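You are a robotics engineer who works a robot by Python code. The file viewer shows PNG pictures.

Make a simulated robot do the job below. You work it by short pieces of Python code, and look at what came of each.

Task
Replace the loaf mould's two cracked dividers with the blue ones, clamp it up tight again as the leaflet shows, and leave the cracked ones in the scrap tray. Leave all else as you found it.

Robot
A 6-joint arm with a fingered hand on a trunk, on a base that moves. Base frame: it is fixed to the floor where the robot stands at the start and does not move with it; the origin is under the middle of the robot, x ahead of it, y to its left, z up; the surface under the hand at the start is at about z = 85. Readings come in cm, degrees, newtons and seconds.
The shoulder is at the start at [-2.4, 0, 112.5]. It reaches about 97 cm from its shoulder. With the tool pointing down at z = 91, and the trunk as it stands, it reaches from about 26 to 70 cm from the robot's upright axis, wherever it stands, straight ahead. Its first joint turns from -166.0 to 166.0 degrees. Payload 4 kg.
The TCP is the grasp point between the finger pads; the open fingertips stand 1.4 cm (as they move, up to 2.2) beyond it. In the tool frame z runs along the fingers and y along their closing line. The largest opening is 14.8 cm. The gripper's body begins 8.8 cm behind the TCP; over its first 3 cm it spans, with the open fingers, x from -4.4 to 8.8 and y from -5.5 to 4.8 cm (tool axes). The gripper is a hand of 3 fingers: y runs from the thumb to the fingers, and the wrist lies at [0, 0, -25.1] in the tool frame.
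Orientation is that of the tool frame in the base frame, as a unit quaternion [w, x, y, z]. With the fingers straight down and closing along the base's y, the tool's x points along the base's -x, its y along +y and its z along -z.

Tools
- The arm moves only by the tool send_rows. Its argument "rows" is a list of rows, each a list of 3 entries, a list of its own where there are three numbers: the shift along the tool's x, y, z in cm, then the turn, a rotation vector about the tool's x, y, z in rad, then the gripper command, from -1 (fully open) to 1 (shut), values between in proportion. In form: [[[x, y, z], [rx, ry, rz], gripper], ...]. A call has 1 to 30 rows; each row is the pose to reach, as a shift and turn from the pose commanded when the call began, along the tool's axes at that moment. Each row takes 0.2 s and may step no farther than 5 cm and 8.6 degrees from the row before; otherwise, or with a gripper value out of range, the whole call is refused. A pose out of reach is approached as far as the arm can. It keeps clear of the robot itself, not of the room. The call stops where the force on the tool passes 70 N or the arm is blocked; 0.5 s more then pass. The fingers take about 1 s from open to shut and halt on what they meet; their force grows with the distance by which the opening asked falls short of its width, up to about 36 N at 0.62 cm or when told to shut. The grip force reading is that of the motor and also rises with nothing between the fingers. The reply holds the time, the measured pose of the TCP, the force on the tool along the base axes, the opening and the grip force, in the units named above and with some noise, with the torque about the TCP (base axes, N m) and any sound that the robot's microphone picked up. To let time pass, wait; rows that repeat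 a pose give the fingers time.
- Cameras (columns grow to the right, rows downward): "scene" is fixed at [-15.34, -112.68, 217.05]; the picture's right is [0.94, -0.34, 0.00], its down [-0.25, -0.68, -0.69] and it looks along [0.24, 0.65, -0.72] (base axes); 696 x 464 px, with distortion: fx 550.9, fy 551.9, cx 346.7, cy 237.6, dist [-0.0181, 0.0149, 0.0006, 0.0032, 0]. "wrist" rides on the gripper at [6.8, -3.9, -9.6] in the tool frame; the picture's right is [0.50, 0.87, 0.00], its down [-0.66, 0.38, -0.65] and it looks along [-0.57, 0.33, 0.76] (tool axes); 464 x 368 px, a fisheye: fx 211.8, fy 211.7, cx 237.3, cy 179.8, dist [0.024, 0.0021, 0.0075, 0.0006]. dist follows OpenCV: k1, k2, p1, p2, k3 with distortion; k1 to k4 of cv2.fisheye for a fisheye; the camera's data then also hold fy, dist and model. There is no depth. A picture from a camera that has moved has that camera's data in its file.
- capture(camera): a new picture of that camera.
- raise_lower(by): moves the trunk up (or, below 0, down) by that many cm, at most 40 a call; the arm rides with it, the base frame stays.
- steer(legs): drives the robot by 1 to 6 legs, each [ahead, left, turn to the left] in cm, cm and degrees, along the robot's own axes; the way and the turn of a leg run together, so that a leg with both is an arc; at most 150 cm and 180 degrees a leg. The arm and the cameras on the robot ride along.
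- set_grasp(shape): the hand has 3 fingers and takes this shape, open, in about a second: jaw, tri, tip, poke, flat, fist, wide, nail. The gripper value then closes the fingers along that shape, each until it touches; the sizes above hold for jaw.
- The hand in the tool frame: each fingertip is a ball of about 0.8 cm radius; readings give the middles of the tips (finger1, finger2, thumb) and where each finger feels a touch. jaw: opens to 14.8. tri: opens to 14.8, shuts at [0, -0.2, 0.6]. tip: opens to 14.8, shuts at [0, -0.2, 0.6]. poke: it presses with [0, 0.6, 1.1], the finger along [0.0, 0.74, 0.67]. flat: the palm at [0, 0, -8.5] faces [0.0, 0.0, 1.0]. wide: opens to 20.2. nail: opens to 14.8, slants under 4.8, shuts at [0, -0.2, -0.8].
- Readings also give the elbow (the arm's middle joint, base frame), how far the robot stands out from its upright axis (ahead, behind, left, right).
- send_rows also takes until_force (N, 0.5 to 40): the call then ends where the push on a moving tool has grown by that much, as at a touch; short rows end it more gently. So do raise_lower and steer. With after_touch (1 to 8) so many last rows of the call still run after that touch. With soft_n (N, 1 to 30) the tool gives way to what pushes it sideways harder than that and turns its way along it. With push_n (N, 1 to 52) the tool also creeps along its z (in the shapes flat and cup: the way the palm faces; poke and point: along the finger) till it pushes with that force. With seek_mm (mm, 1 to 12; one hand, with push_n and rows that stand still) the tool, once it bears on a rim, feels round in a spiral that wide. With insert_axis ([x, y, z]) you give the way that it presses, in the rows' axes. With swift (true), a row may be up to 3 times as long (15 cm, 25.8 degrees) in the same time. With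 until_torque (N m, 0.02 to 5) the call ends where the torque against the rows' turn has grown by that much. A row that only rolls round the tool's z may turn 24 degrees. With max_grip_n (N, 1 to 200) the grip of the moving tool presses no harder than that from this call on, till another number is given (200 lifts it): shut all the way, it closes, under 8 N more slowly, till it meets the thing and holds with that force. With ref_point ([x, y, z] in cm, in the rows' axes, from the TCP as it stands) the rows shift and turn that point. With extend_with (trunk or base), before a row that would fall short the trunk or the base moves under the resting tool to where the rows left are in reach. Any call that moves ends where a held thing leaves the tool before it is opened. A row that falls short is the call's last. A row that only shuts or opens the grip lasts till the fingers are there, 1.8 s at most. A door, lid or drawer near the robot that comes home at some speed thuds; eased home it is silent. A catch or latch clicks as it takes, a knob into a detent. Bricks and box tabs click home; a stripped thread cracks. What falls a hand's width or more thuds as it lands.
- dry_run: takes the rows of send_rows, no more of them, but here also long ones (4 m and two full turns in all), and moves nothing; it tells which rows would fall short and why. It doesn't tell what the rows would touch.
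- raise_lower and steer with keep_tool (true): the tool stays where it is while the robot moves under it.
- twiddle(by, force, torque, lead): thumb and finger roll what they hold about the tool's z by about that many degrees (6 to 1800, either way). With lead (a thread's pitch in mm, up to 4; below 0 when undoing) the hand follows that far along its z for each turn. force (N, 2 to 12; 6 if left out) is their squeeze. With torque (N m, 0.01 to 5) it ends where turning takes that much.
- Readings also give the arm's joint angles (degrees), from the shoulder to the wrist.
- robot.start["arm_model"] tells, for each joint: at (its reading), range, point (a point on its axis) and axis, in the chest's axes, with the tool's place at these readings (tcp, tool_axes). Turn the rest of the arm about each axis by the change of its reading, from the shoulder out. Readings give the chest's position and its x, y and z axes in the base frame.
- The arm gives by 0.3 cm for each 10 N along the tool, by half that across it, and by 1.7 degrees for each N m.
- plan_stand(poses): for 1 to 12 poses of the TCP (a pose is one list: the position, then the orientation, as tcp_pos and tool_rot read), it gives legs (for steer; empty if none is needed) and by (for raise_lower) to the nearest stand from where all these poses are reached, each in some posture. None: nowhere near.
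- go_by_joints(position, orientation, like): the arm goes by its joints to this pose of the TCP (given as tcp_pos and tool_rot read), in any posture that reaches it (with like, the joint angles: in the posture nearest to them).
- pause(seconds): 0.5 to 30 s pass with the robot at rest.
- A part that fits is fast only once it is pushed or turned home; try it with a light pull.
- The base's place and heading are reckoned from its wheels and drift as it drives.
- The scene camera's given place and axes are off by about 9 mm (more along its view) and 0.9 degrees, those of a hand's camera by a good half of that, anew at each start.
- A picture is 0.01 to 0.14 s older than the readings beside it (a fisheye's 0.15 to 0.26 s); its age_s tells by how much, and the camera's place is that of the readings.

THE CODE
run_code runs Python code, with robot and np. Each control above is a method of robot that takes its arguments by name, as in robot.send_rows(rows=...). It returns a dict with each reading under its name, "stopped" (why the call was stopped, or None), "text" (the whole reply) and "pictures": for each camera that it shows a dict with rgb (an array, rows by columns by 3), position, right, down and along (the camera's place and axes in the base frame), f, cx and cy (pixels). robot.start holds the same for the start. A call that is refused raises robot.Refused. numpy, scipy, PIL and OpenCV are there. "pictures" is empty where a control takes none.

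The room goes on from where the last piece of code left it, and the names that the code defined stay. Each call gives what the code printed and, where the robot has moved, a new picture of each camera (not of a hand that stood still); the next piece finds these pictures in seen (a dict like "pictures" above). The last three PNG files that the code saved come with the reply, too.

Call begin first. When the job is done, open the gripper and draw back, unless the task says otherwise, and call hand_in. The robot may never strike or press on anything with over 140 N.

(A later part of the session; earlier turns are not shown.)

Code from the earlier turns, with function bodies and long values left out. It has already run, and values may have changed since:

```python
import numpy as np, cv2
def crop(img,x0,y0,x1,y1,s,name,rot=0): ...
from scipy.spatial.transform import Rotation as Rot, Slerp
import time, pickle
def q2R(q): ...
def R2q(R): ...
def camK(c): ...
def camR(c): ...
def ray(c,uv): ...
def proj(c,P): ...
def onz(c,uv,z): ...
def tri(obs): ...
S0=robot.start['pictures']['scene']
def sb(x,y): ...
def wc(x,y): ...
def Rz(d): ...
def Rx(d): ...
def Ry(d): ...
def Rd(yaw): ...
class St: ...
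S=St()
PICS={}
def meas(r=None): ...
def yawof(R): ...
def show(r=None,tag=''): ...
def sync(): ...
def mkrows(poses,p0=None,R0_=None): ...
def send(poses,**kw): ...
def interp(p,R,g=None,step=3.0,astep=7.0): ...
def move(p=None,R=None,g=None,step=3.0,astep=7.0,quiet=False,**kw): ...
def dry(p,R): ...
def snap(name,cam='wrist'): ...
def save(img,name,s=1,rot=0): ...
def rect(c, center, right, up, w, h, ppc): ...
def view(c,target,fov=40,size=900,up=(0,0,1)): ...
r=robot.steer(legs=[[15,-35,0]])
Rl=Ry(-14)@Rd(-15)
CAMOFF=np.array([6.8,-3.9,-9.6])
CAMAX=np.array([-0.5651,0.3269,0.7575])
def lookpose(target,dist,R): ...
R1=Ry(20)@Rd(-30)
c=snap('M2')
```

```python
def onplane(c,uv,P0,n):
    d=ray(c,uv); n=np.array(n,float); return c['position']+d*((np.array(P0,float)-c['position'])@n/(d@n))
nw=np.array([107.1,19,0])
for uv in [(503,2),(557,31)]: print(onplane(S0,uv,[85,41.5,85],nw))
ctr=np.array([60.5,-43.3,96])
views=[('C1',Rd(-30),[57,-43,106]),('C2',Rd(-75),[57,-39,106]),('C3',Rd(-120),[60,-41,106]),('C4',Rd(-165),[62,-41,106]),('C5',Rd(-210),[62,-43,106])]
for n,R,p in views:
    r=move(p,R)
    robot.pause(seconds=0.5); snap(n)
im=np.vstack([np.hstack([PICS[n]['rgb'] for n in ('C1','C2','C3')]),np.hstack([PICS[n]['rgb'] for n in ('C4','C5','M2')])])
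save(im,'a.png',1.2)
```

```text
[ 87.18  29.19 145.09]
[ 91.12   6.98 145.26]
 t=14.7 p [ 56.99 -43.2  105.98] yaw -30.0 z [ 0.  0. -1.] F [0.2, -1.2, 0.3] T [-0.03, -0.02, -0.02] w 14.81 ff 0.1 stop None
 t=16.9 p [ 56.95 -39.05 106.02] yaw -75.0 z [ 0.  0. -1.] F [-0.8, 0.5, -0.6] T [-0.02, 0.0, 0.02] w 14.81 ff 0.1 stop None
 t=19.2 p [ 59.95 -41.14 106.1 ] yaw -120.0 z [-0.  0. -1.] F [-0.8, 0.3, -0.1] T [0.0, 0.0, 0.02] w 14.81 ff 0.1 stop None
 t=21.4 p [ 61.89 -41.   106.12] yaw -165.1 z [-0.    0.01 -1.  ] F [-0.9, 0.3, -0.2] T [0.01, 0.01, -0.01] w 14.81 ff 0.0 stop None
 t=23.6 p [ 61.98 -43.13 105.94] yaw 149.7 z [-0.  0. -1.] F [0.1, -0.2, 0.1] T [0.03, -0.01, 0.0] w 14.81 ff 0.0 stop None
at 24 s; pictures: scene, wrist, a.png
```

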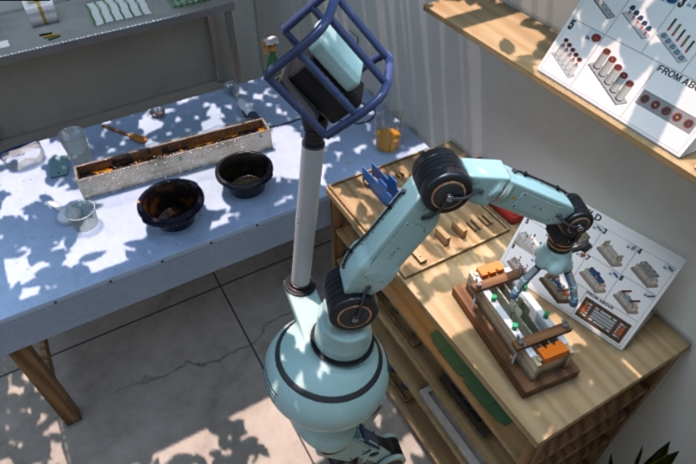

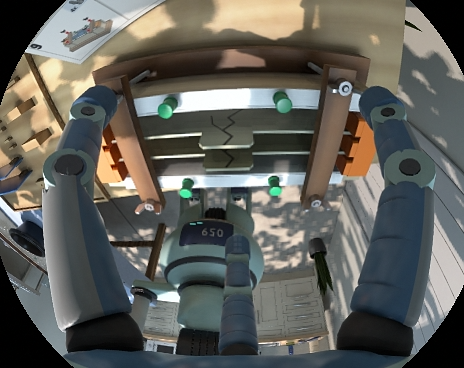

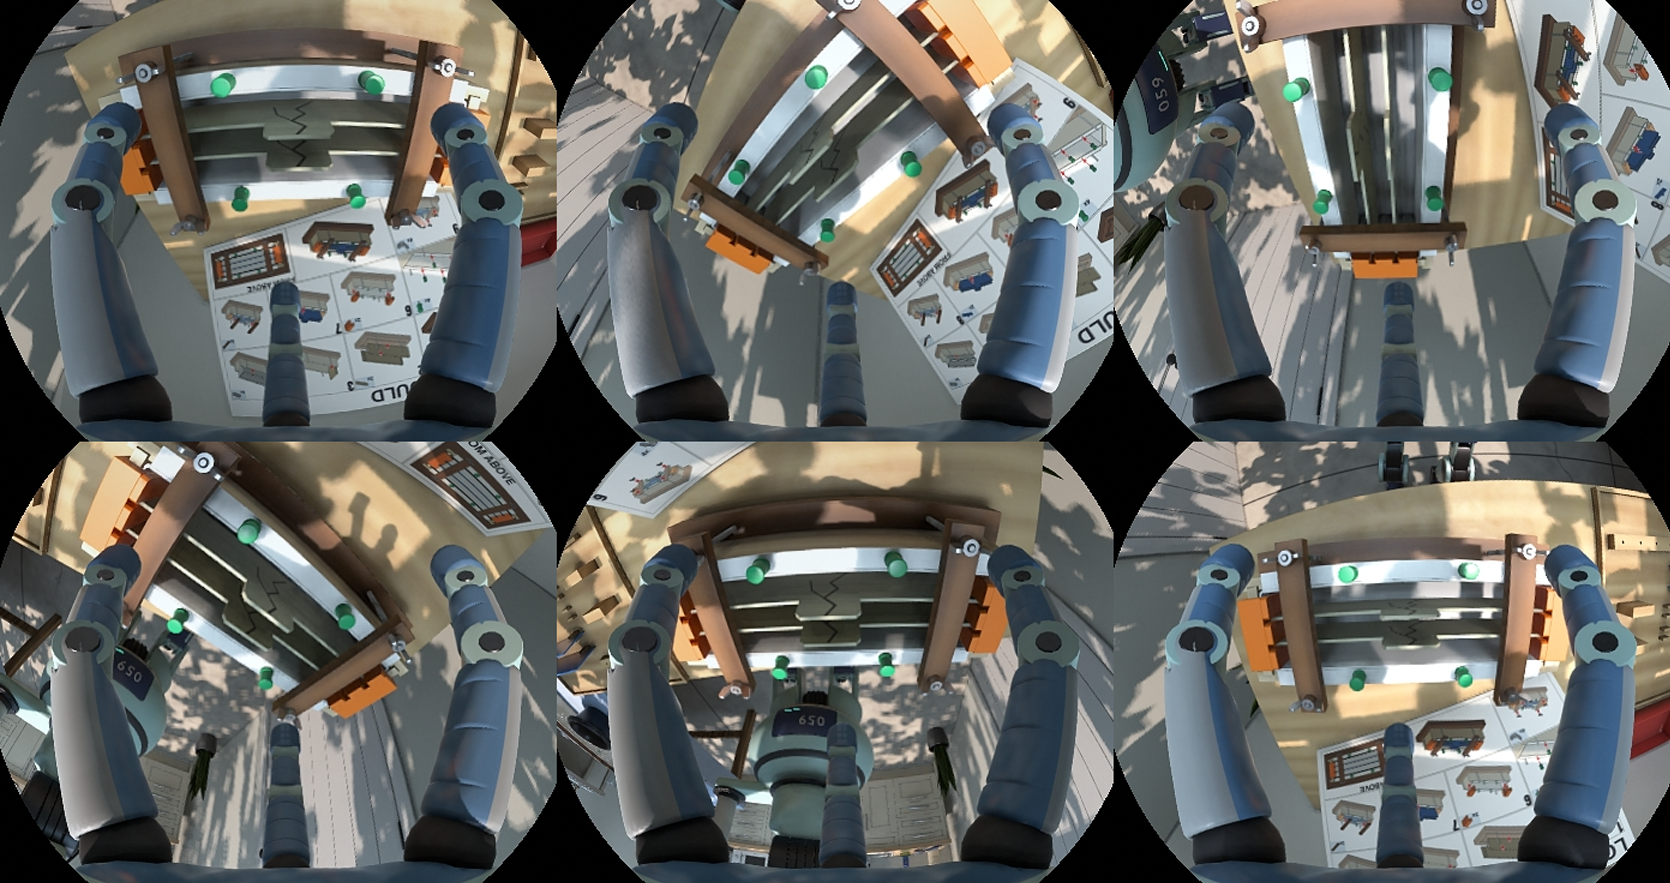

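```python
from scipy.optimize import least_squares
from scipy import ndimage as ndi
def greens(c):
    im=c['rgb'].astype(float); r,g,b=im[...,0],im[...,1],im[...,2]
    m=(g-r>35)&(g-b>8)&(g>60)
    m=ndi.binary_fill_holes(ndi.binary_closing(m,iterations=1))
    L,n=ndi.label(m); out=[]
    for i in range(1,n+1):
        ys,xs=np.nonzero(L==i)
        if len(xs)>40: out.append((xs.mean(),ys.mean(),len(xs)))
    return out
pins0=np.array([[55.6,-37.6,95.5],[65.6,-37.6,95.5],[55.3,-49,95.5],[65.3,-48.8,95.5]])
OBS=[]
for n in ('M1','M2','C1','C2','C3','C4','C5'):
    c=PICS[n]; G=greens(c); uv=proj(c,pins0)
    for j in range(4):
        d=[np.hypot(g[0]-uv[j,0],g[1]-uv[j,1]) for g in G]; i=int(np.argmin(d))
        if d[i]<30: OBS.append((n,j,np.array(G[i][:2])))
    print(n,[np.round(g,1).tolist() for g in G])
def corr(c,he):
    R=camR(c); c2=dict(c); R2=R@Rot.from_rotvec(he[:3]).as_matrix()
    c2['position']=c['position']+R@he[3:6]; c2['right'],c2['down'],c2['along']=R2.T
    return c2
def res(x):
    he=x[:6]; P=x[6:].reshape(-1,3)
    o=[proj(corr(PICS[n],he),P[j])-uv for n,j,uv in OBS]
    return np.r_[np.concatenate(o),he[:3]/0.01*0.5,he[3:]/0.4*0.5]
s=least_squares(res,np.r_[np.zeros(6),pins0.ravel()],loss='soft_l1')
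HE=s.x[:6]; print(np.degrees(HE[:3]),HE[3:]); print(s.x[6:].reshape(-1,3)); print(s.fun[:-6].reshape(-1,8))
print(np.sqrt(np.diag(np.linalg.inv(s.jac.T@s.jac)))*0.5)
```

```text
M1 [[238.5, 52.1, 132.0], [159.4, 59.0, 131.0], [240.4, 122.1, 116.0], [171.6, 125.3, 102.0]]
M2 [[294.6, 108.2, 127.0], [194.9, 110.1, 215.0], [291.6, 195.7, 185.0], [202.9, 198.6, 169.0]]
C1 [[310.7, 68.4, 301.0], [185.3, 70.7, 348.0], [296.7, 163.9, 231.0], [200.4, 165.6, 209.0]]
C2 [[216.2, 63.9, 321.0], [294.5, 137.0, 257.0], [150.6, 143.8, 220.0], [224.6, 192.4, 181.0]]
C3 [[271.8, 66.2, 311.0], [150.6, 74.3, 309.0], [266.6, 166.1, 215.0], [173.2, 168.2, 220.0]]
C4 [[206.7, 75.9, 279.0], [287.1, 147.0, 227.0], [150.1, 142.3, 50.0], [145.4, 152.9, 156.0], [220.7, 197.4, 183.0]]
C5 [[282.4, 103.6, 244.0], [165.1, 110.3, 212.0], [273.8, 187.3, 179.0], [186.5, 181.5, 44.0], [185.2, 192.6, 128.0]]
[-0.53  0.08  0.03] [-0.01  0.53 -0.01]
[[ 53.   -37.11  97.46]
 [ 62.81 -36.92  98.39]
 [ 53.14 -47.36  98.53]
 [ 63.01 -47.07  98.51]]
Traceback (most recent call last):
  File "code11", line 30, in <module>
    HE=s.x[:6]; print(np.degrees(HE[:3]),HE[3:]); print(s.x[6:].reshape(-1,3)); print(s.fun[:-6].reshape(-1,8))
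                                                                                      ~~~~~~~~~~~~~~~~~~^^^^^^
ValueError: cannot reshape array of size 46 into shape (8)
at 24 s; pictures: none, as the robot has not moved
```

```python
def greens(c):
    im=c['rgb'].astype(float); r,g,b=im[...,0],im[...,1],im[...,2]
    m=(g-r>28)&(g-b>5)&(g>45)&(g>1.22*r)
    m=ndi.binary_fill_holes(ndi.binary_closing(m,iterations=2))
    L,n=ndi.label(m); out=[]
    for i in range(1,n+1):
        ys,xs=np.nonzero(L==i)
        if len(xs)>40:
            h=cv2.convexHull(np.c_[xs,ys].astype(np.float32)); M=cv2.moments(h)
            out.append((M['m10']/M['m00'],M['m01']/M['m00'],M['m00']))
    return out
pins0=np.array([[53,-37.1,98.5],[62.8,-36.9,98.5],[53.1,-47.3,98.5],[63,-47.1,98.5]])
OBS=[];tiles=[]
for n in ('M1','M2','C1','C2','C3','C4','C5'):
    c=PICS[n]; G=greens(c); uv=proj(c,pins0); row=[]
    for j in range(4):
        d=[np.hypot(g[0]-uv[j,0],g[1]-uv[j,1]) for g in G]; i=int(np.argmin(d))
        if d[i]<15: OBS.append((n,j,np.array(G[i][:2])))
        x,y=G[i][:2]; t=cv2.resize(cv2.getRectSubPix(c['rgb'],(36,36),(x,y)),None,fx=5,fy=5,interpolation=cv2.INTER_CUBIC); cv2.drawMarker(t,(90,90),(255,0,0),cv2.MARKER_CROSS,10); row.append(t)
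    tiles.append(np.vstack(row))
save(np.hstack(tiles),'a.png')
s=least_squares(res,np.r_[np.zeros(6),pins0.ravel()],loss='soft_l1')
HE=s.x[:6]; print(np.degrees(HE[:3]),HE[3:]); print(s.x[6:].reshape(-1,3)); print(len(OBS),s.fun[:-6].reshape(-1,2).T)
print(np.sqrt(np.diag(np.linalg.inv(s.jac.T@s.jac)))*0.5)
```

```text
[-0.44  0.26 -0.01] [-0.06  0.47 -0.06]
[[ 52.75 -37.2   98.29]
 [ 62.74 -36.87  98.29]
 [ 53.1  -47.44  98.24]
 [ 63.1  -47.11  98.2 ]]
28 [[ 0.64  0.41 -0.4  -0.19  0.03 -0.34  0.34 -0.03 -0.16  0.21  0.44  0.17  0.11 -0.25  0.06 -0.09  0.05 -1.67 -0.21 -0.96  0.12  0.1   0.47  0.39
  -0.18  0.02  0.12 -0.02]
 [-0.58  0.17 -0.36  0.44 -0.17  0.33  0.02 -0.03  0.11 -0.03 -0.11  0.24  0.32  0.64  0.36  0.02 -0.05 -0.14 -0.28 -0.72  0.47 -0.49  0.67  0.23
  -0.3  -0.07 -0.43 -0.15]]
[0.   0.   0.   0.09 0.12 0.12 0.06 0.06 0.15 0.05 0.05 0.15 0.06 0.05 0.15 0.04 0.05 0.15]
at 24 s; pictures: a.png
```

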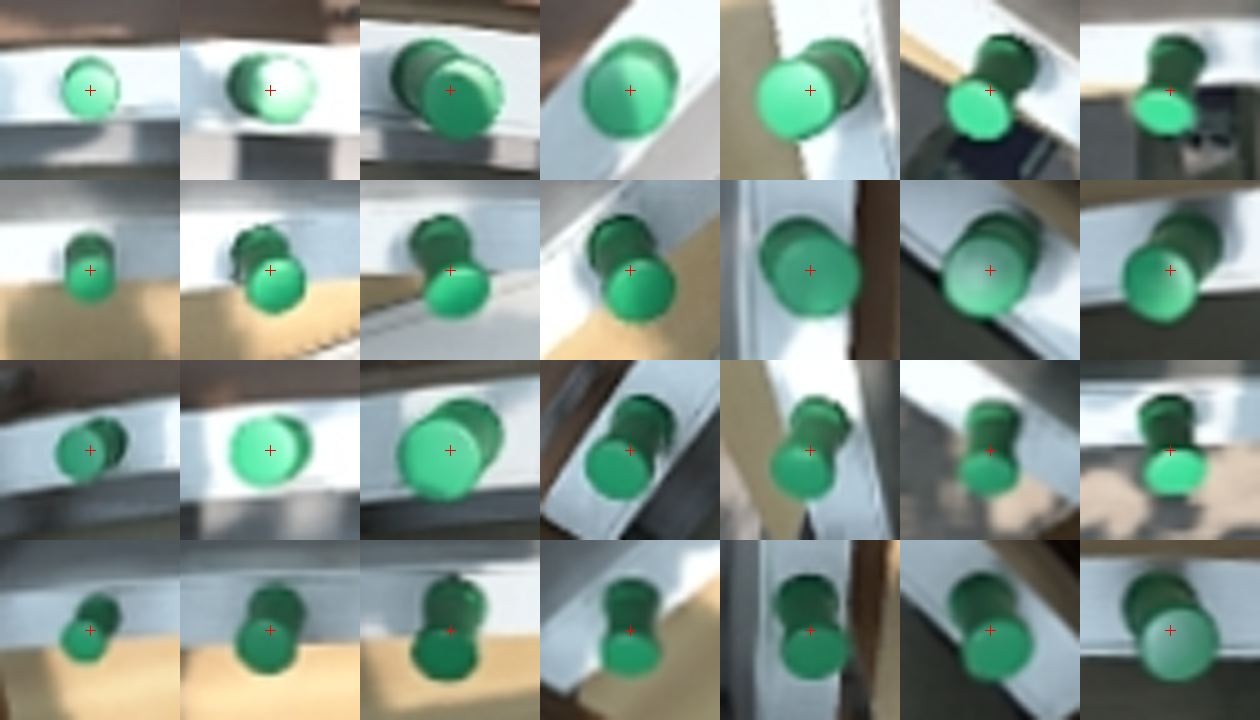

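```python
PINS=s.x[6:].reshape(-1,3).copy()
MC=PINS.mean(0); MC[2]=0
d=(PINS[1]-PINS[0]+PINS[3]-PINS[2]); e=(PINS[0]-PINS[2]+PINS[1]-PINS[3])
MA=np.degrees((np.arctan2(d[1],d[0])+np.arctan2(-e[0],e[1]))/2); print(MC,MA)
def M(u,v,z): return MC+Rz(MA)@np.array([u,v,z],float)
def Mi(P): return Rz(-MA)@(np.array(P,float)-MC)
def C(n): return corr(PICS[n],HE)
def top(n,u,v,z,w,h,ppc,grid=1.0,lab=True):
    # picture: up=+u (away from robot), right=-v
    c=C(n) if isinstance(n,str) else n
    im=rect(c,M(u,v,z),Rz(MA)@[0,-1,0],Rz(MA)@[1,0,0],w,h,ppc).copy()
    H,W=im.shape[:2]
    if grid:
        for k in np.arange(np.ceil((v-w/2)/grid)*grid,v+w/2,grid):
            x=int(round(W/2-(k-v)*ppc)); cv2.line(im,(x,0),(x,6),(255,0,0),1)
            if lab: cv2.putText(im,'%g'%round(k,2),(x-8,18),0,0.35,(255,0,0),1)
            for j in np.arange(np.ceil((u-h/2)/grid)*grid,u+h/2,grid):
                y=int(round(H/2-(j-u)*ppc)); cv2.circle(im,(x,y),1,(255,0,0),-1)
        for j in np.arange(np.ceil((u-h/2)/grid)*grid,u+h/2,grid):
            y=int(round(H/2-(j-u)*ppc))
            if lab: cv2.putText(im,'%g'%round(j,2),(2,y+4),0,0.35,(255,0,0),1)
    if isinstance(n,str): cv2.putText(im,n,(W-45,H-6),0,0.45,(255,255,0),1)
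    return im
save(np.vstack([top(n,0,0,98.2,34,20,32) for n in ('M2','C1')]),'a.png')
save(np.vstack([top(n,0,0,98.2,34,20,32) for n in ('C3','C5')]),'b.png')
```

```text
[ 57.92 -42.15   0.  ] 1.947633597614498
at 24 s; pictures: a.png, b.png
```

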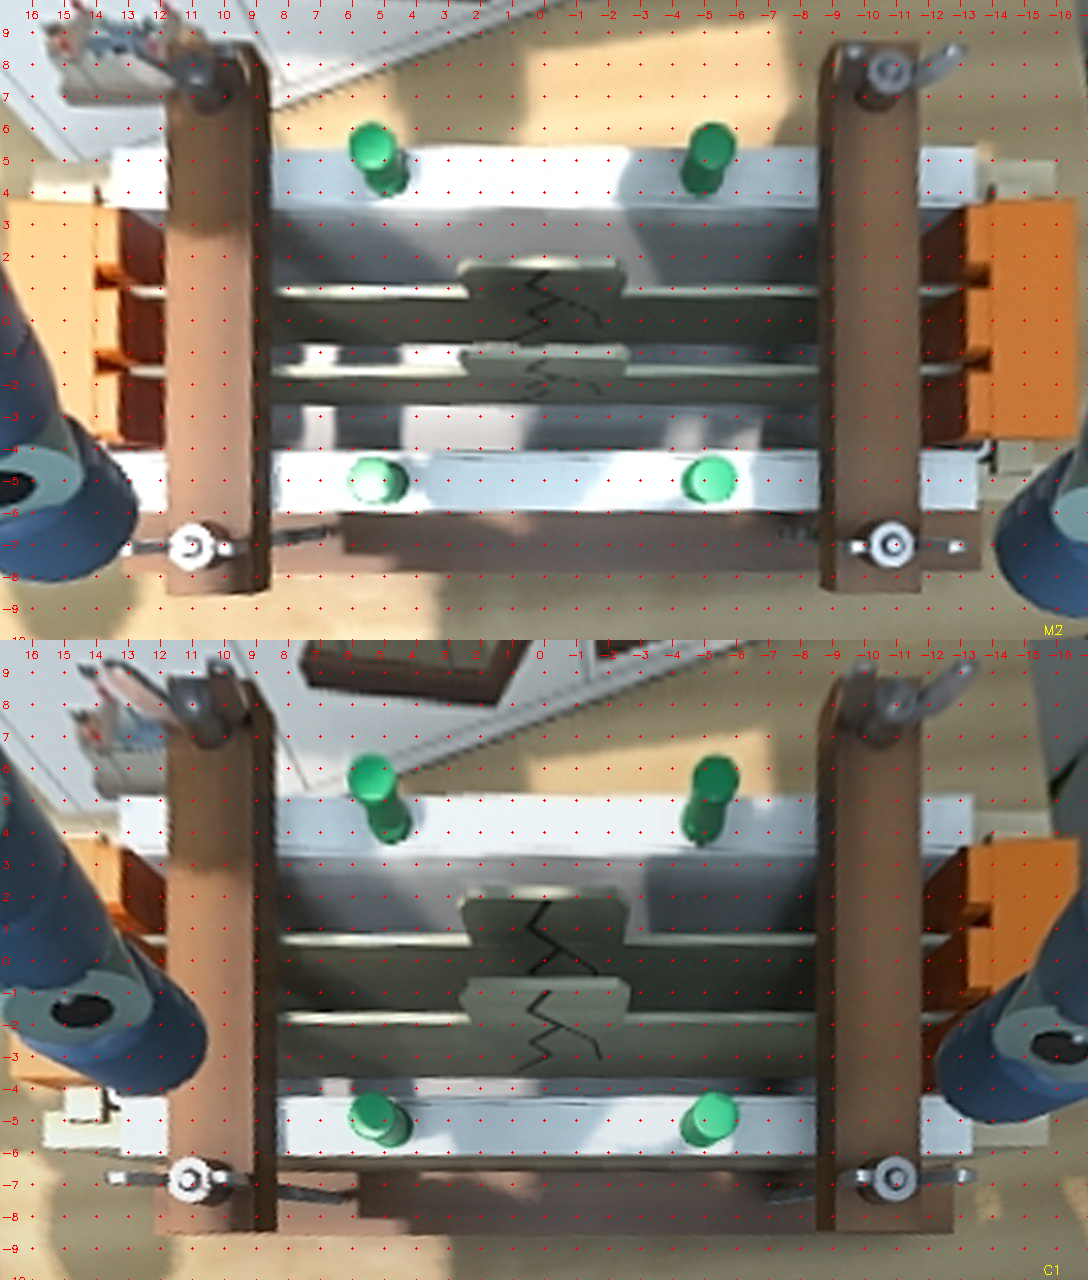

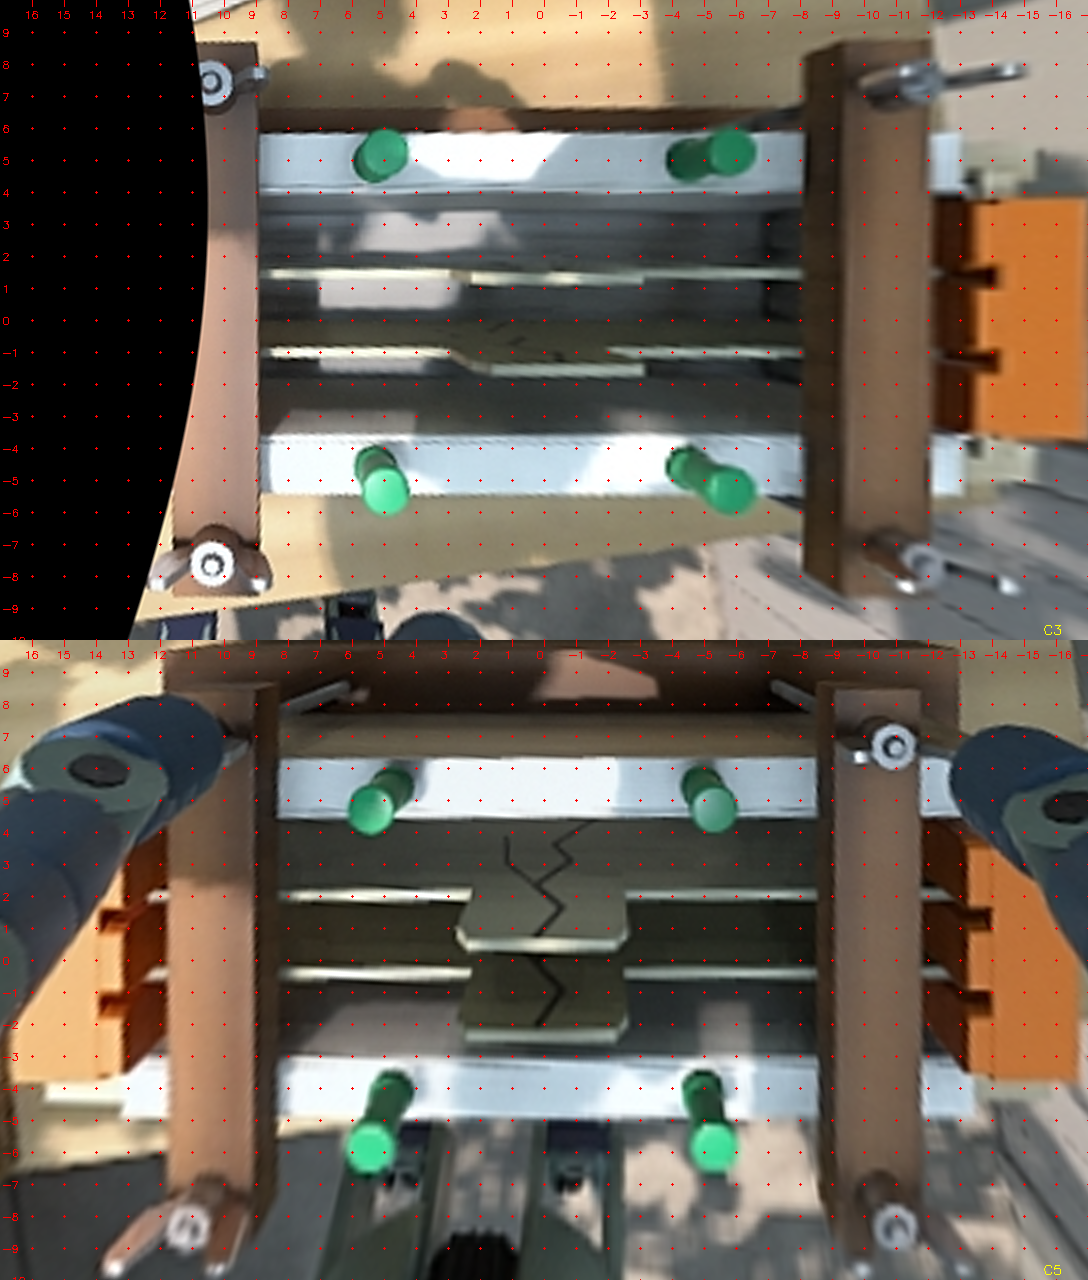

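```python
def tp(n,x,y,u=0,v=0,z=98.2,w=34,h=20,ppc=32):
    c=C(n) if isinstance(n,str) else n
    P=M(u-(y-h*ppc/2)/ppc,v-(x-w*ppc/2)/ppc,z); return (c,proj(c,P))
def T(name,*o,**k):
    P,e=tri([tp(*a,**k) for a in o]); print(name,Mi(P),e); return P
T('NL',('M2',191,546),('C1',189,539),('C3',211,565),('C5',188,587))
T('NR',('M2',891,546),('C1',895,539),('C3',925,566),('C5',895,587))
T('FL',('M2',198,75),('C3',211,82),('C1',197,68))
T('FR',('M2',890,70),('C1',897,65),('C3',922,78),('C5',893,108))
T('NR wing out',('M2',957,547),('C1',964,535),('C3',1009,583))
T('NR wing in',('M2',858,547),('C1',862,537),('C3',906,585))
T('NL wing out',('C1',116,537),('C3',158,583),('C5',113,628))
T('NL wing in',('M2',226,548),('C3',261,583),('C5',218,628))
T('tabN R',('M2',625,349),('C1',627,342),('C3',643,370),('C5',622,396))
T('tabN L',('M2',465,353),('C1',464,344),('C3',482,370),('C5',465,398))
T('tabF R',('M2',620,261),('C1',624,252),('C3',641,279),('C5',622,304))
T('tabF L',('M2',463,263),('C1',464,253),('C3',475,277),('C5',465,305))
T('divN top',('M2',628,370),('C1',630,378),('C3',610,352),('C5',625,334))
T('divF top',('M2',624,291),('C1',628,299),('C5',625,255))
T('slotRN',('M2',990,362),('C3',996,361),('C5',991,363))
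T('slotRF',('M2',990,274),('C1',990,273),('C3',996,277),('C5',991,278))
T('slotLN',('M2',97,360),('C5',100,365))
T('slotLF',('M2',97,274),('C1',97,273),('C5',100,279))
T('barR NL',('M2',840,591),('C1',837,593),('C3',842,594))
T('barR FR',('M2',919,42),('C1',919,39),('C3',930,42),('C5',919,49))
T('barR NL low',('M2',820,590),('C1',816,592),('C3',804,570))
T('comb',('M2',1076,438),('C3',1082,438),('C5',1077,439))
tl=[]
for n,P in (('C1',M(7.2,10.4,99)),('C2',M(7.2,10.4,99)),('C2',M(-7.2,-10.4,99)),('C4',M(7.2,-10.4,99)),('C5',M(-7.2,10.4,99)),('L2',M(7.2,10.4,99))):
    tl.append(view(C(n),P,18,400))
save(np.vstack([np.hstack(tl[:3]),np.hstack(tl[3:])]),'a.png')
```

```text
NL [-6.97 10.29 99.43] [[-0.6, 0.1], [0.2, -0.1], [-0.1, -0.2], [-0.2, 0.1]]
NR [ -6.94 -10.29  99.49] [[-0.3, 0.4], [-0.5, 0.3], [-0.2, -0.8], [0.0, 0.4]]
FL [ 7.19 10.35 98.97] [[-0.3, 0.1], [-0.3, -0.4], [0.1, 0.2]]
FR [  7.03 -10.31  99.41] [[-0.4, -0.2], [0.7, 1.2], [-1.3, -0.6], [0.7, -0.6]]
NR wing out [ -6.93 -11.68 100.39] [[0.3, 0.2], [-0.6, 0.2], [-0.1, -0.2]]
NR wing in [ -6.97  -8.88 100.38] [[0.4, -0.2], [-0.6, 0.4], [0.0, -0.1]]
NL wing out [ -6.97  11.63 100.37] [[-0.1, 0.1], [-0.5, 0.1], [-0.0, -0.2]]
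NL wing in [ -6.97   8.8  100.39] [[-0.5, 0.1], [-0.5, 0.1], [-0.4, -0.1]]
tabN R [-1.26 -2.39 99.51] [[0.4, -0.7], [1.0, -0.1], [0.3, 1.2], [0.3, -0.6]]
tabN L [-1.32  2.27 99.47] [[0.0, -0.2], [0.2, -0.2], [-0.3, 1.4], [-1.0, -0.8]]
tabF R [ 1.36 -2.32 99.47] [[-0.3, -0.4], [0.7, -0.1], [0.1, 0.9], [-0.5, -0.5]]
tabF L [ 1.36  2.34 99.35] [[-0.1, -0.3], [0.7, -0.5], [-0.5, 2.5], [-1.6, -1.3]]
divN top [-1.3  -2.74 96.95] [[-0.1, 0.2], [0.9, 0.4], [-0.7, -0.5], [1.2, -0.0]]
divF top [ 1.31 -2.65 96.9 ] [[-0.5, 0.1], [1.0, -0.2], [0.4, 0.1]]
slotRN [ -1.29 -13.91  98.3 ] [[-0.2, 0.4], [-0.3, -0.4], [0.1, 0.1]]
slotRF [  1.38 -13.85  98.37] [[-0.1, 0.0], [-0.2, 0.1], [0.2, -0.3], [-0.1, 0.3]]
slotLN [-1.3  13.8  98.36] [[-0.4, -0.1], [-0.4, 0.1]]
slotLF [ 1.37 13.8  98.37] [[-0.3, -0.1], [-0.1, -0.1], [-0.5, 0.2]]
barR NL [-8.49 -9.17 98.31] [[0.3, -0.4], [-0.6, 0.6], [-0.0, -0.2]]
barR FR [  8.51 -11.56  98.53] [[0.0, 0.3], [-0.2, 0.3], [-0.3, -0.6], [0.3, 0.2]]
barR NL low [-8.49 -9.02 97.13] [[-0.1, 0.7], [-0.6, 0.2], [-0.7, -0.5]]
comb [ -3.66 -16.59  98.3 ] [[-0.2, 0.3], [-0.1, -0.3], [0.1, 0.2]]
at 24 s; pictures: a.png
```

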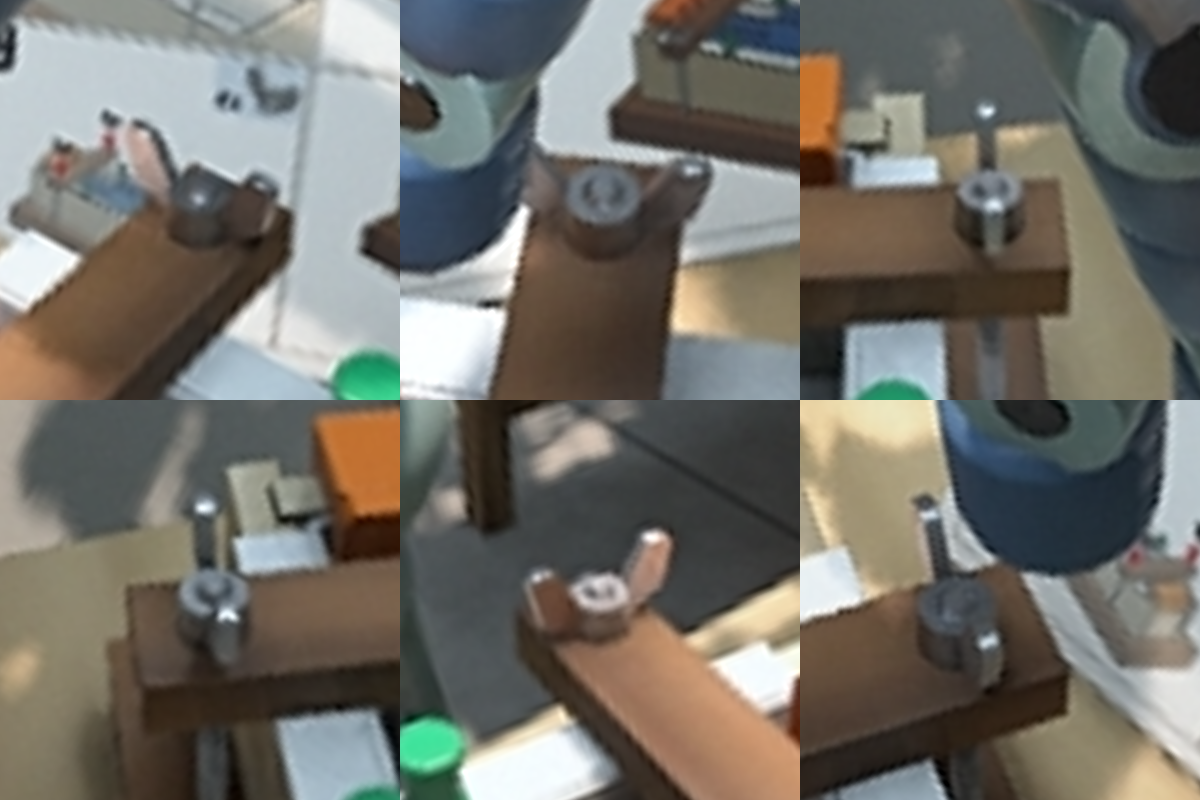

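```python
t0=time.time()
move([58,-43,110],Rd(-120),astep=8,quiet=True)
def grip(g,n=1,**kw):
    r=send([(S.p,S.R,g)]*n,**kw); return r
tl=[]
for sh in ('jaw','tip','nail'):
    r=robot.set_grasp(shape=sh); S.r=r; S.g=-1
    for g in (0,0.5,0.7,0.85,1.0):
        r=grip(g); print(sh,g,r['grip_width'],r['finger_force'],r['fingertips'],r['clock'])
        if g in (0.7,1.0):
            robot.pause(seconds=0.5); tl.append(snap('tmp')['rgb'])
    grip(0.5)
save(np.vstack([np.hstack(tl[0::2]),np.hstack(tl[1::2])]),'a.png',1.2)
print(time.time()-t0)
```

```text
jaw 0 7.28 0.0 [[3.8, 2.15, 0.6], [-3.83, 2.19, 0.51], [-0.04, -4.5, 0.57]] 29.9
jaw 0.5 3.57 0.0 [[2.12, 1.2, 0.63], [-2.16, 1.14, 0.55], [0.06, -2.65, 0.61]] 31.2
jaw 0.7 2.14 0.1 [[1.54, 0.92, 0.61], [-1.62, 0.86, 0.59], [0.08, -1.92, 0.61]] 32.5
jaw 0.85 0.99 0.1 [[1.08, 0.59, 0.49], [-1.04, 0.61, 0.59], [-0.01, -1.32, 0.55]] 33.8
jaw 1.0 0.01 36.0 [[0.64, 0.2, 0.61], [-0.51, 0.28, 0.63], [-0.01, -0.59, 0.65]] 34.7
tip 0 7.33 0.0 [[3.82, 2.2, 0.63], [-3.88, 2.19, 0.6], [0.04, -4.5, 0.61]] 39.0
tip 0.5 3.47 0.1 [[2.15, 1.27, 0.41], [-2.19, 1.21, 0.54], [0.01, -2.5, 0.56]] 40.4
tip 0.7 2.09 0.0 [[1.41, 0.87, 0.5], [-1.45, 0.92, 0.48], [0.04, -1.87, 0.7]] 41.5
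tip 0.85 1.11 0.1 [[0.92, 0.57, 0.47], [-1.02, 0.57, 0.54], [0.0, -1.2, 0.52]] 42.8
tip 1.0 0.0 36.1 [[0.47, 0.23, 0.58], [-0.47, 0.3, 0.46], [0.03, -0.61, 0.55]] 43.7
nail 0 7.39 0.1 [[3.71, 2.18, 0.6], [-3.85, 2.2, 0.58], [0.0, -4.5, 0.64]] 48.2
nail 0.5 3.57 0.1 [[2.13, 1.38, -0.79], [-2.23, 1.23, -0.9], [0.02, -2.66, -0.77]] 49.5
nail 0.7 2.01 0.0 [[1.38, 0.75, -0.92], [-1.41, 0.78, -0.91], [0.07, -1.81, -0.9]] 50.8
nail 0.85 0.98 0.0 [[1.02, 0.62, -0.9], [-1.01, 0.59, -0.91], [0.04, -1.38, -0.98]] 52.5
nail 1.0 0.0 35.1 [[0.59, 0.3, -0.82], [-0.56, 0.39, -0.9], [-0.03, -0.6, -0.86]] 53.4
42.62026929855347
at 55 s; pictures: scene, wrist, a.png
```

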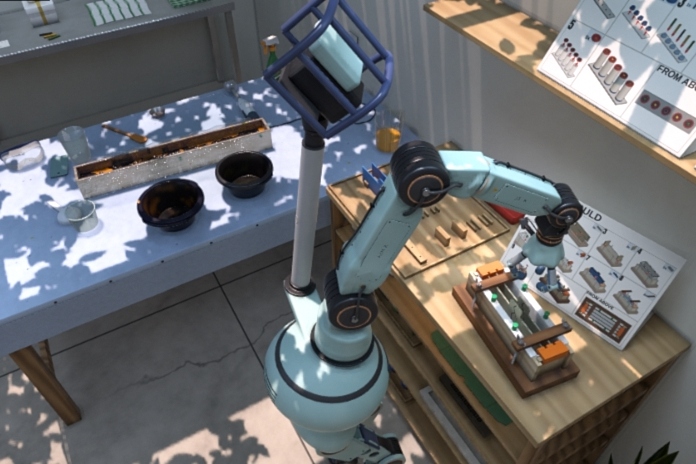

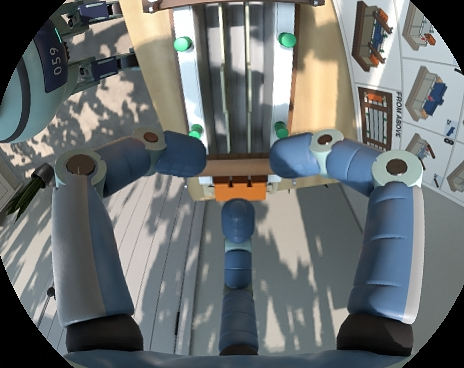

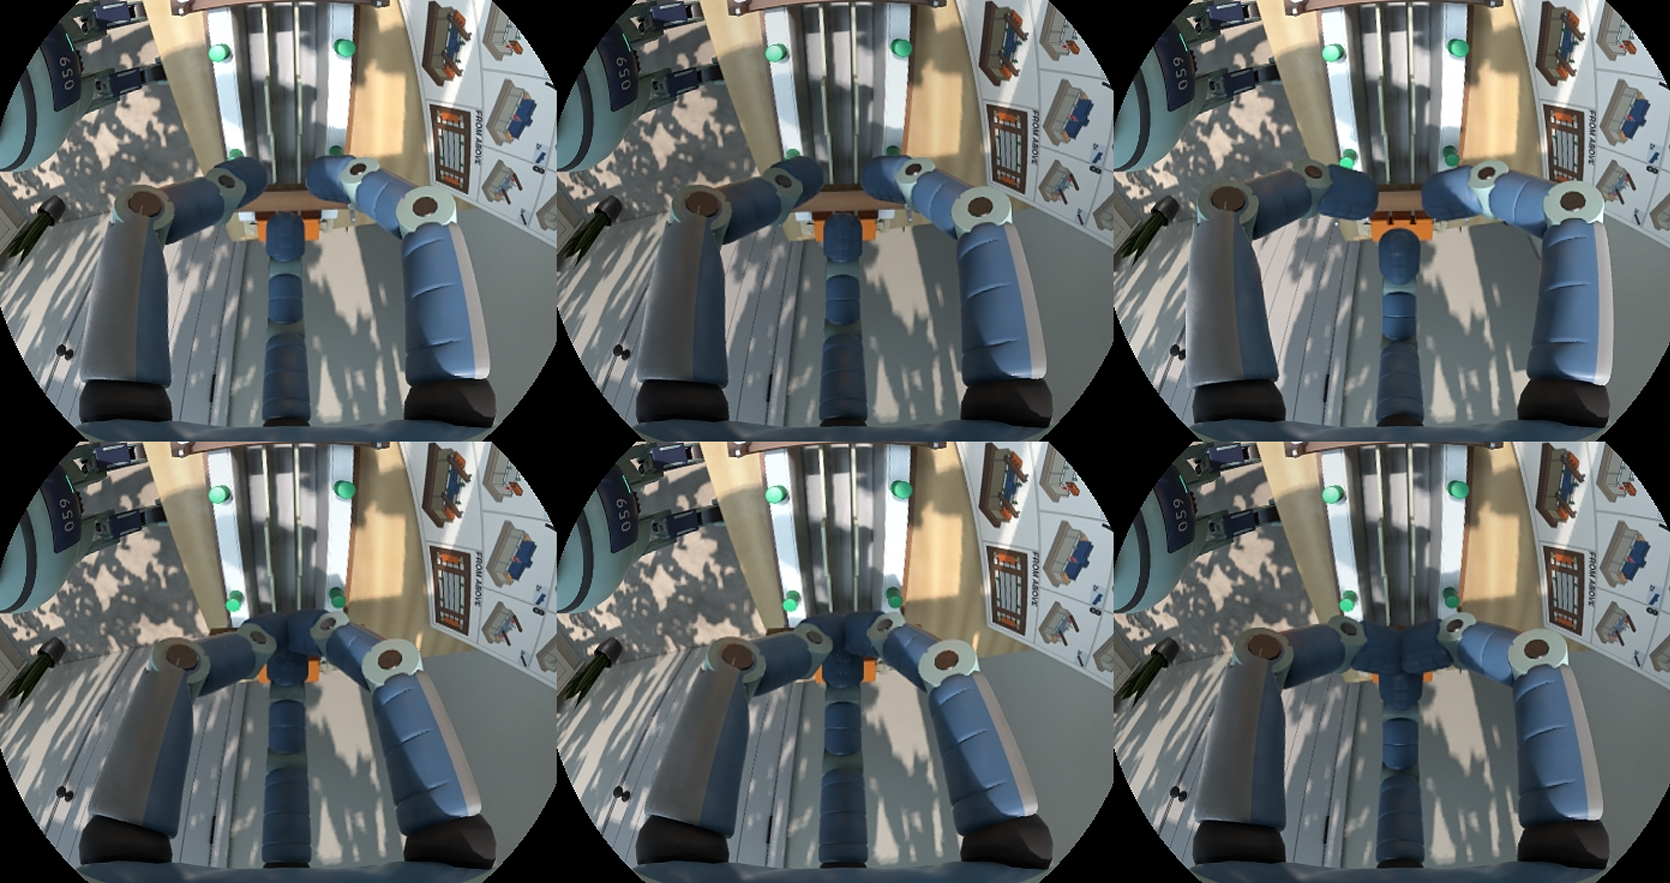

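```python
def gw(w): return float(np.clip(1-(w+0.1)/7.4,-1,1))
def pause(t=0.5):
    S.r=robot.pause(seconds=t); return S.r
def avgpose(n=2):
    ps=[];Rs=[]
    for i in range(n):
        p,R=meas(pause()); ps.append(p);Rs.append(R)
    return np.mean(ps,0),Rot.from_matrix(np.array(Rs)).mean().as_matrix()
def fine(p,R,it=2,tol=0.04):
    p=np.array(p,float)
    for i in range(it):
        pm,Rm=avgpose(1)
        e=np.linalg.norm(pm-p); ea=np.degrees(Rot.from_matrix(Rm.T@R).magnitude())
        if e<tol and ea<0.25: break
        S.p,S.R=pm,Rm; move(p,R,quiet=True)
    return e
r=robot.set_grasp(shape='tip'); S.r=r; S.g=-1
grip(gw(4.0))
NUT={'NL':M(-6.98,10.3,0),'NR':M(-6.98,-10.3,0),'FL':M(7.02,10.3,0),'FR':M(7.02,-10.3,0)}
YN=-0.16
def nutpose(c,yaw,z):
    R=Rd(yaw); p=np.array([c[0],c[1],z])-R@np.array([0,YN,0]); return p,R
p,R=nutpose(NUT['NL'],MA-90,103.0)
move(p+[0,0,4],R); move(p,R)
for i in range(4): pause(); print(meas()[0]-p, S.r['contact_force'],S.r['torque'])
fine(p,R)
for i in range(3): pause(); print(meas()[0]-p, S.r['contact_force'],S.r['torque'])
snap('N1')
def mark(c,pts,s=3,box=None,col=(255,0,0)):
    im=cv2.resize(c['rgb'],None,fx=s,fy=s,interpolation=cv2.INTER_CUBIC)
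    for P in pts:
        uv=(proj(c,P)+.5)*s-.5; cv2.drawMarker(im,(int(round(uv[0])),int(round(uv[1]))),col,cv2.MARKER_CROSS,9)
    if box: im=im[box[1]*s:box[3]*s,box[0]*s:box[2]*s]
    return im
pm,Rm=meas()
tips=[pm+Rm@np.array(t) for t in S.r['fingertips']]
save(mark(C('N1'),[M(-6.98,10.3,99.4),M(-6.98,11.7,100.4),M(-6.98,8.9,100.4),M(-8.5,9.05,98.35),M(-8.5,11.55,98.35)]+tips,5,(130,60,350,260)),'a.png',1,2)
print(S.r['text'])
```

```text
t=60.2 p [ 50.81 -32.15 107.  ] yaw -88.4 z [ 0.   -0.01 -1.  ] F [-0.4, 0.6, 0.3] T [0.03, 0.0, -0.02] w 4.04 ff 0.0 stop None
 t=61.0 p [ 50.85 -32.2  102.97] yaw -88.4 z [ 0. -0. -1.] F [0.5, 0.1, 0.2] T [-0.01, 0.03, 0.01] w 4.04 ff 0.1 stop None
[ 0.08 -0.1   0.  ] [0.0, 0.9, 0.8] [-0.02, -0.02, 0.03]
[ 0.08 -0.1   0.01] [0.8, 0.8, -0.1] [-0.01, 0.0, -0.03]
[ 0.08 -0.1   0.  ] [0.1, -0.4, -0.1] [0.0, 0.0, -0.02]
[ 0.08 -0.1   0.01] [-0.7, 0.2, -0.2] [0.01, -0.01, -0.01]
[0.03 0.04 0.02] [0.8, 0.6, -0.8] [0.03, -0.01, -0.03]
[0.03 0.04 0.02] [-1.0, -1.1, -0.2] [-0.01, -0.01, -0.01]
[0.03 0.04 0.02] [0.1, 0.3, 0.1] [0.05, 0.0, 0.0]
clock: 66.4
tcp_pos: [50.79, -32.05, 103.02]
tool_rot: [-0.003, 0.693, 0.721, -0.002]
contact_force: [0.1, 0.3, 0.1]
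mean force: [0.44, 0.07, 0.05]
torque: [0.05, 0.0, 0.0]
grip_width: 4.04
finger_force: 0.0
shape: tip
fingertips: [[2.48, 1.43, 0.48], [-2.37, 1.36, 0.64], [-0.03, -2.8, 0.61]]
joint angles: [-3.8, 2.9, 0.0, 122.1, -0.6, 47.8, 2.2]
elbow: [23.13, -34.26, 148.65]
trunk travel left (down, up): [-27.5, 4.2]
robot x, y, heading: [14.99, -34.76, 0.3]
stands out: [40.9, 27.8, 35.7, 26.0]
chest position: [9.54, -34.69, 112.94]
chest axes: [[0.9912, 0.0044, -0.1322], [-0.0045, 1.0, 0.0], [0.1322, 0.0006, 0.9912]]
at 66 s; pictures: scene, wrist, a.png
```

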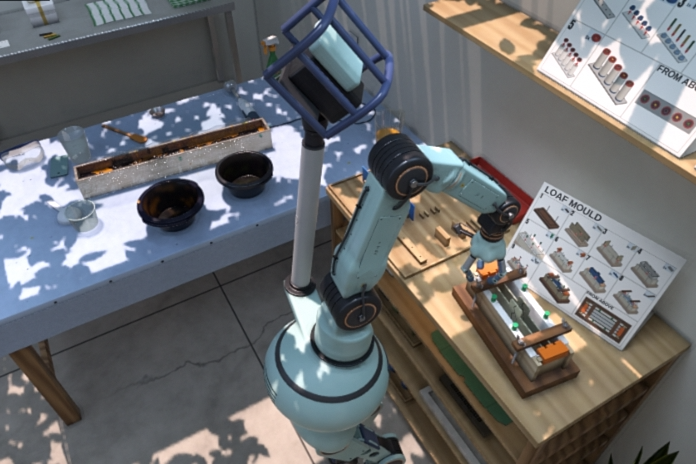

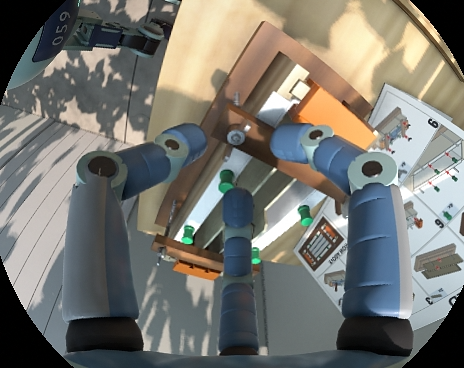

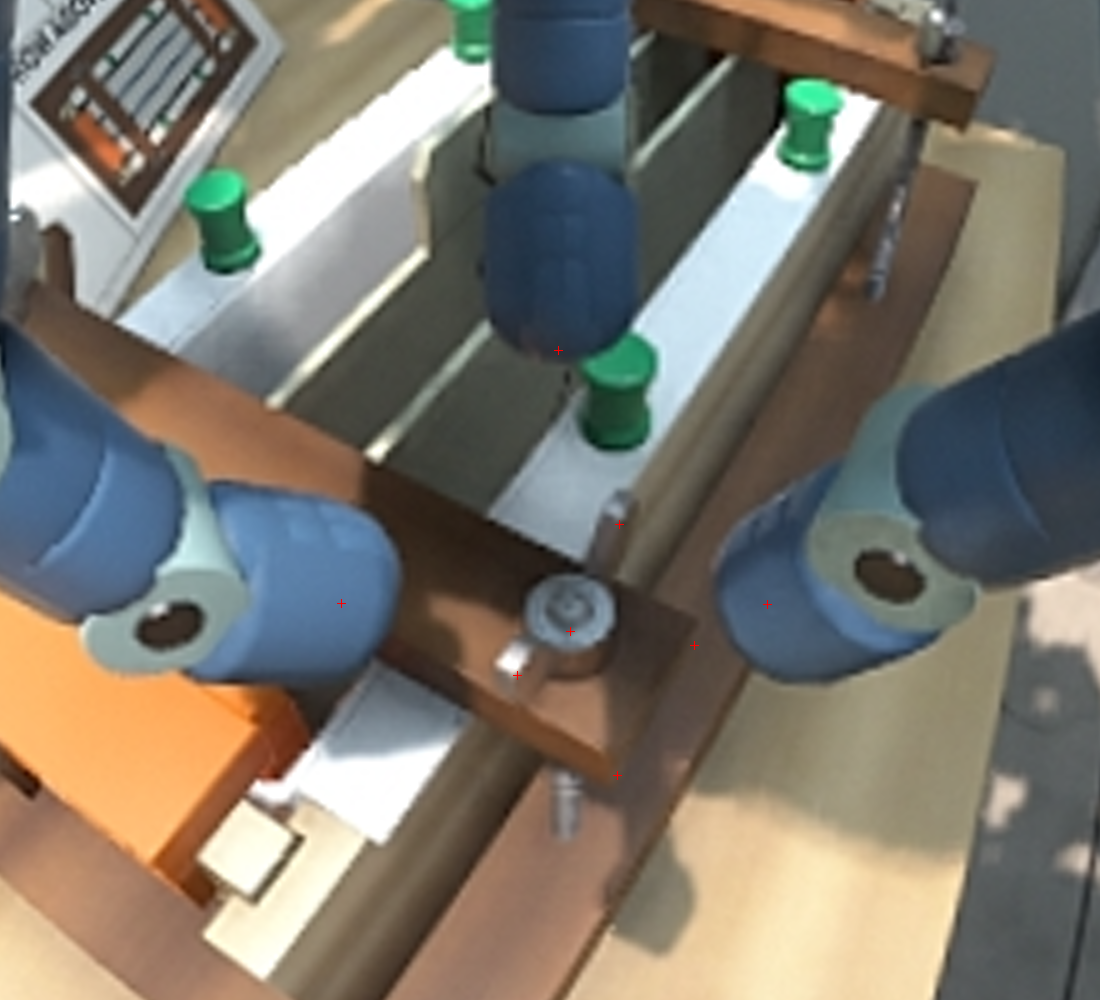

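```python
c=PICS['N1']; print(greens(c)); print(proj(C('N1'),PINS)); print(proj(c,PINS))
pm,Rm=c['tcp']; print(Rm.T@(c['position']-pm), (Rm.T@camR(c)).round(4).tolist())
for n in ('M1','M2','C1','C2','C3','C4','C5'):
    c=PICS[n]; pm,Rm=c['tcp']; print(n,Rm.T@(c['position']-pm), (Rm.T@camR(c))[:,2].round(4).tolist(),c['age_s'])
save(mark(PICS['N1'],tips,5,(130,60,350,260)),'a.png',1,2)
```

```text
[(225.08852258852258, 181.36263736263737, 273.0), (305.06245614035083, 215.74385964912278, 237.5), (187.55723905723903, 234.5765993265993, 198.0), (255.3978102189781, 255.49756690997566, 137.0)]
[[225.93 179.87]
 [304.54 213.93]
 [187.24 232.99]
 [254.14 253.61]]
[[226.17 186.62]
 [305.04 219.75]
 [187.69 238.32]
 [254.62 258.49]]
[ 6.75 -3.93 -9.63] [[0.4992, -0.6553, -0.5669], [0.8665, 0.3774, 0.3268], [-0.0001, -0.6543, 0.7562]]
M1 [ 6.74 -3.96 -9.47] [-0.5686, 0.3262, 0.7551] 0.18
M2 [ 6.82 -3.92 -9.61] [-0.5646, 0.325, 0.7587] 0.181
C1 [ 6.72 -3.89 -9.62] [-0.5655, 0.3248, 0.7581] 0.195
C2 [ 6.7  -3.88 -9.61] [-0.5637, 0.3281, 0.7581] 0.183
C3 [ 6.86 -3.86 -9.56] [-0.5667, 0.3288, 0.7554] 0.172
C4 [ 6.85 -3.79 -9.38] [-0.5639, 0.3297, 0.7571] 0.177
C5 [ 6.89 -3.92 -9.56] [-0.566, 0.3279, 0.7564] 0.182
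at 66 s; pictures: a.png
```

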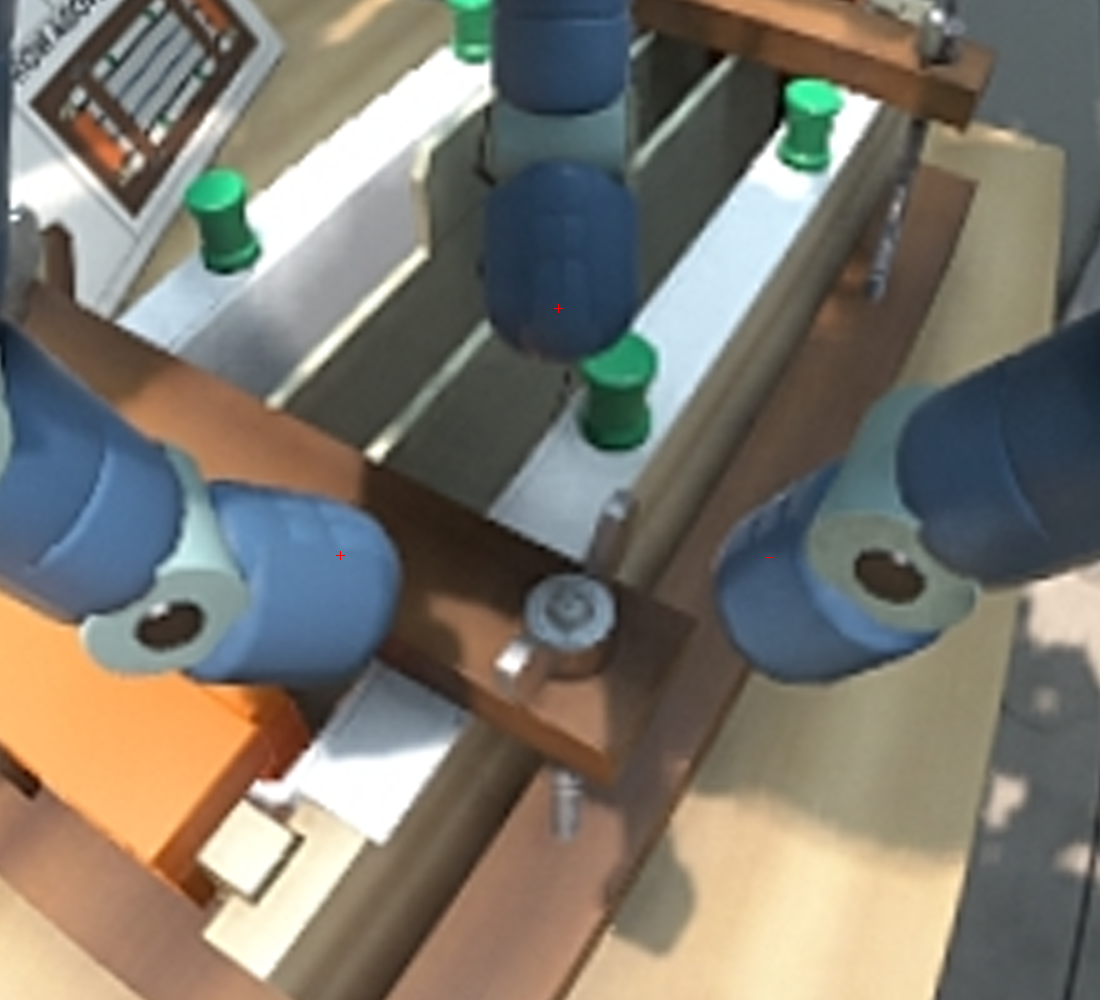

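```python
def snap(name,cam='wrist'):
    pause()
    r=robot.capture(camera=cam); c=dict(r['pictures'][cam]); c['tcp']=meas(); c['tips']=np.array(S.r['fingertips']); PICS[name]=c; return c
move(S.p+[0,0,5],quiet=True); grip(-1)
views=[('D1',Ry(28)@Rd(-30),[52,-43,107]),('D2',Ry(-25)@Rd(-30),[54,-43,108]),('D3',Rd(-30),[53,-43,116]),
('D4',Rx(28)@Rd(-120),[58,-42,108]),('D5',Rx(-28)@Rd(-120),[58,-40,108]),('D6',Rd(-120),[58,-38,103.5]),('D7',Ry(-28)@Rd(-210),[63,-42,108]),('D8',Ry(15)@Rd(-210),[60,-42,108]),
('D9',Rd(-120),[51,-32,105]),('D10',Rd(-30),[52,-42,103.5]),('D11',Rd(60),[58,-46,104]),('D12',Rx(-25)@Rd(60),[58,-46,108])]
for n,R,p in views:
    if n=='D11': move([56,-44,106],Rd(15),quiet=True)
    r=move(p,R,quiet=True)
    if r['stopped']: break
    snap(n)
ns=[v[0] for v in views]
save(np.vstack([np.hstack([PICS[n]['rgb'] for n in ns[i:i+4]]) for i in (0,4,8)]),'a.png',0.9)
show()
```

```text
t=104.2 p [ 58.2  -46.   107.99] yaw 57.5 z [-0.01 -0.42 -0.91] F [-0.2, -0.2, 0.2] T [-0.01, 0.02, 0.01] w 14.77 ff 0.0 stop None
at 104 s; pictures: scene, wrist, a.png
```

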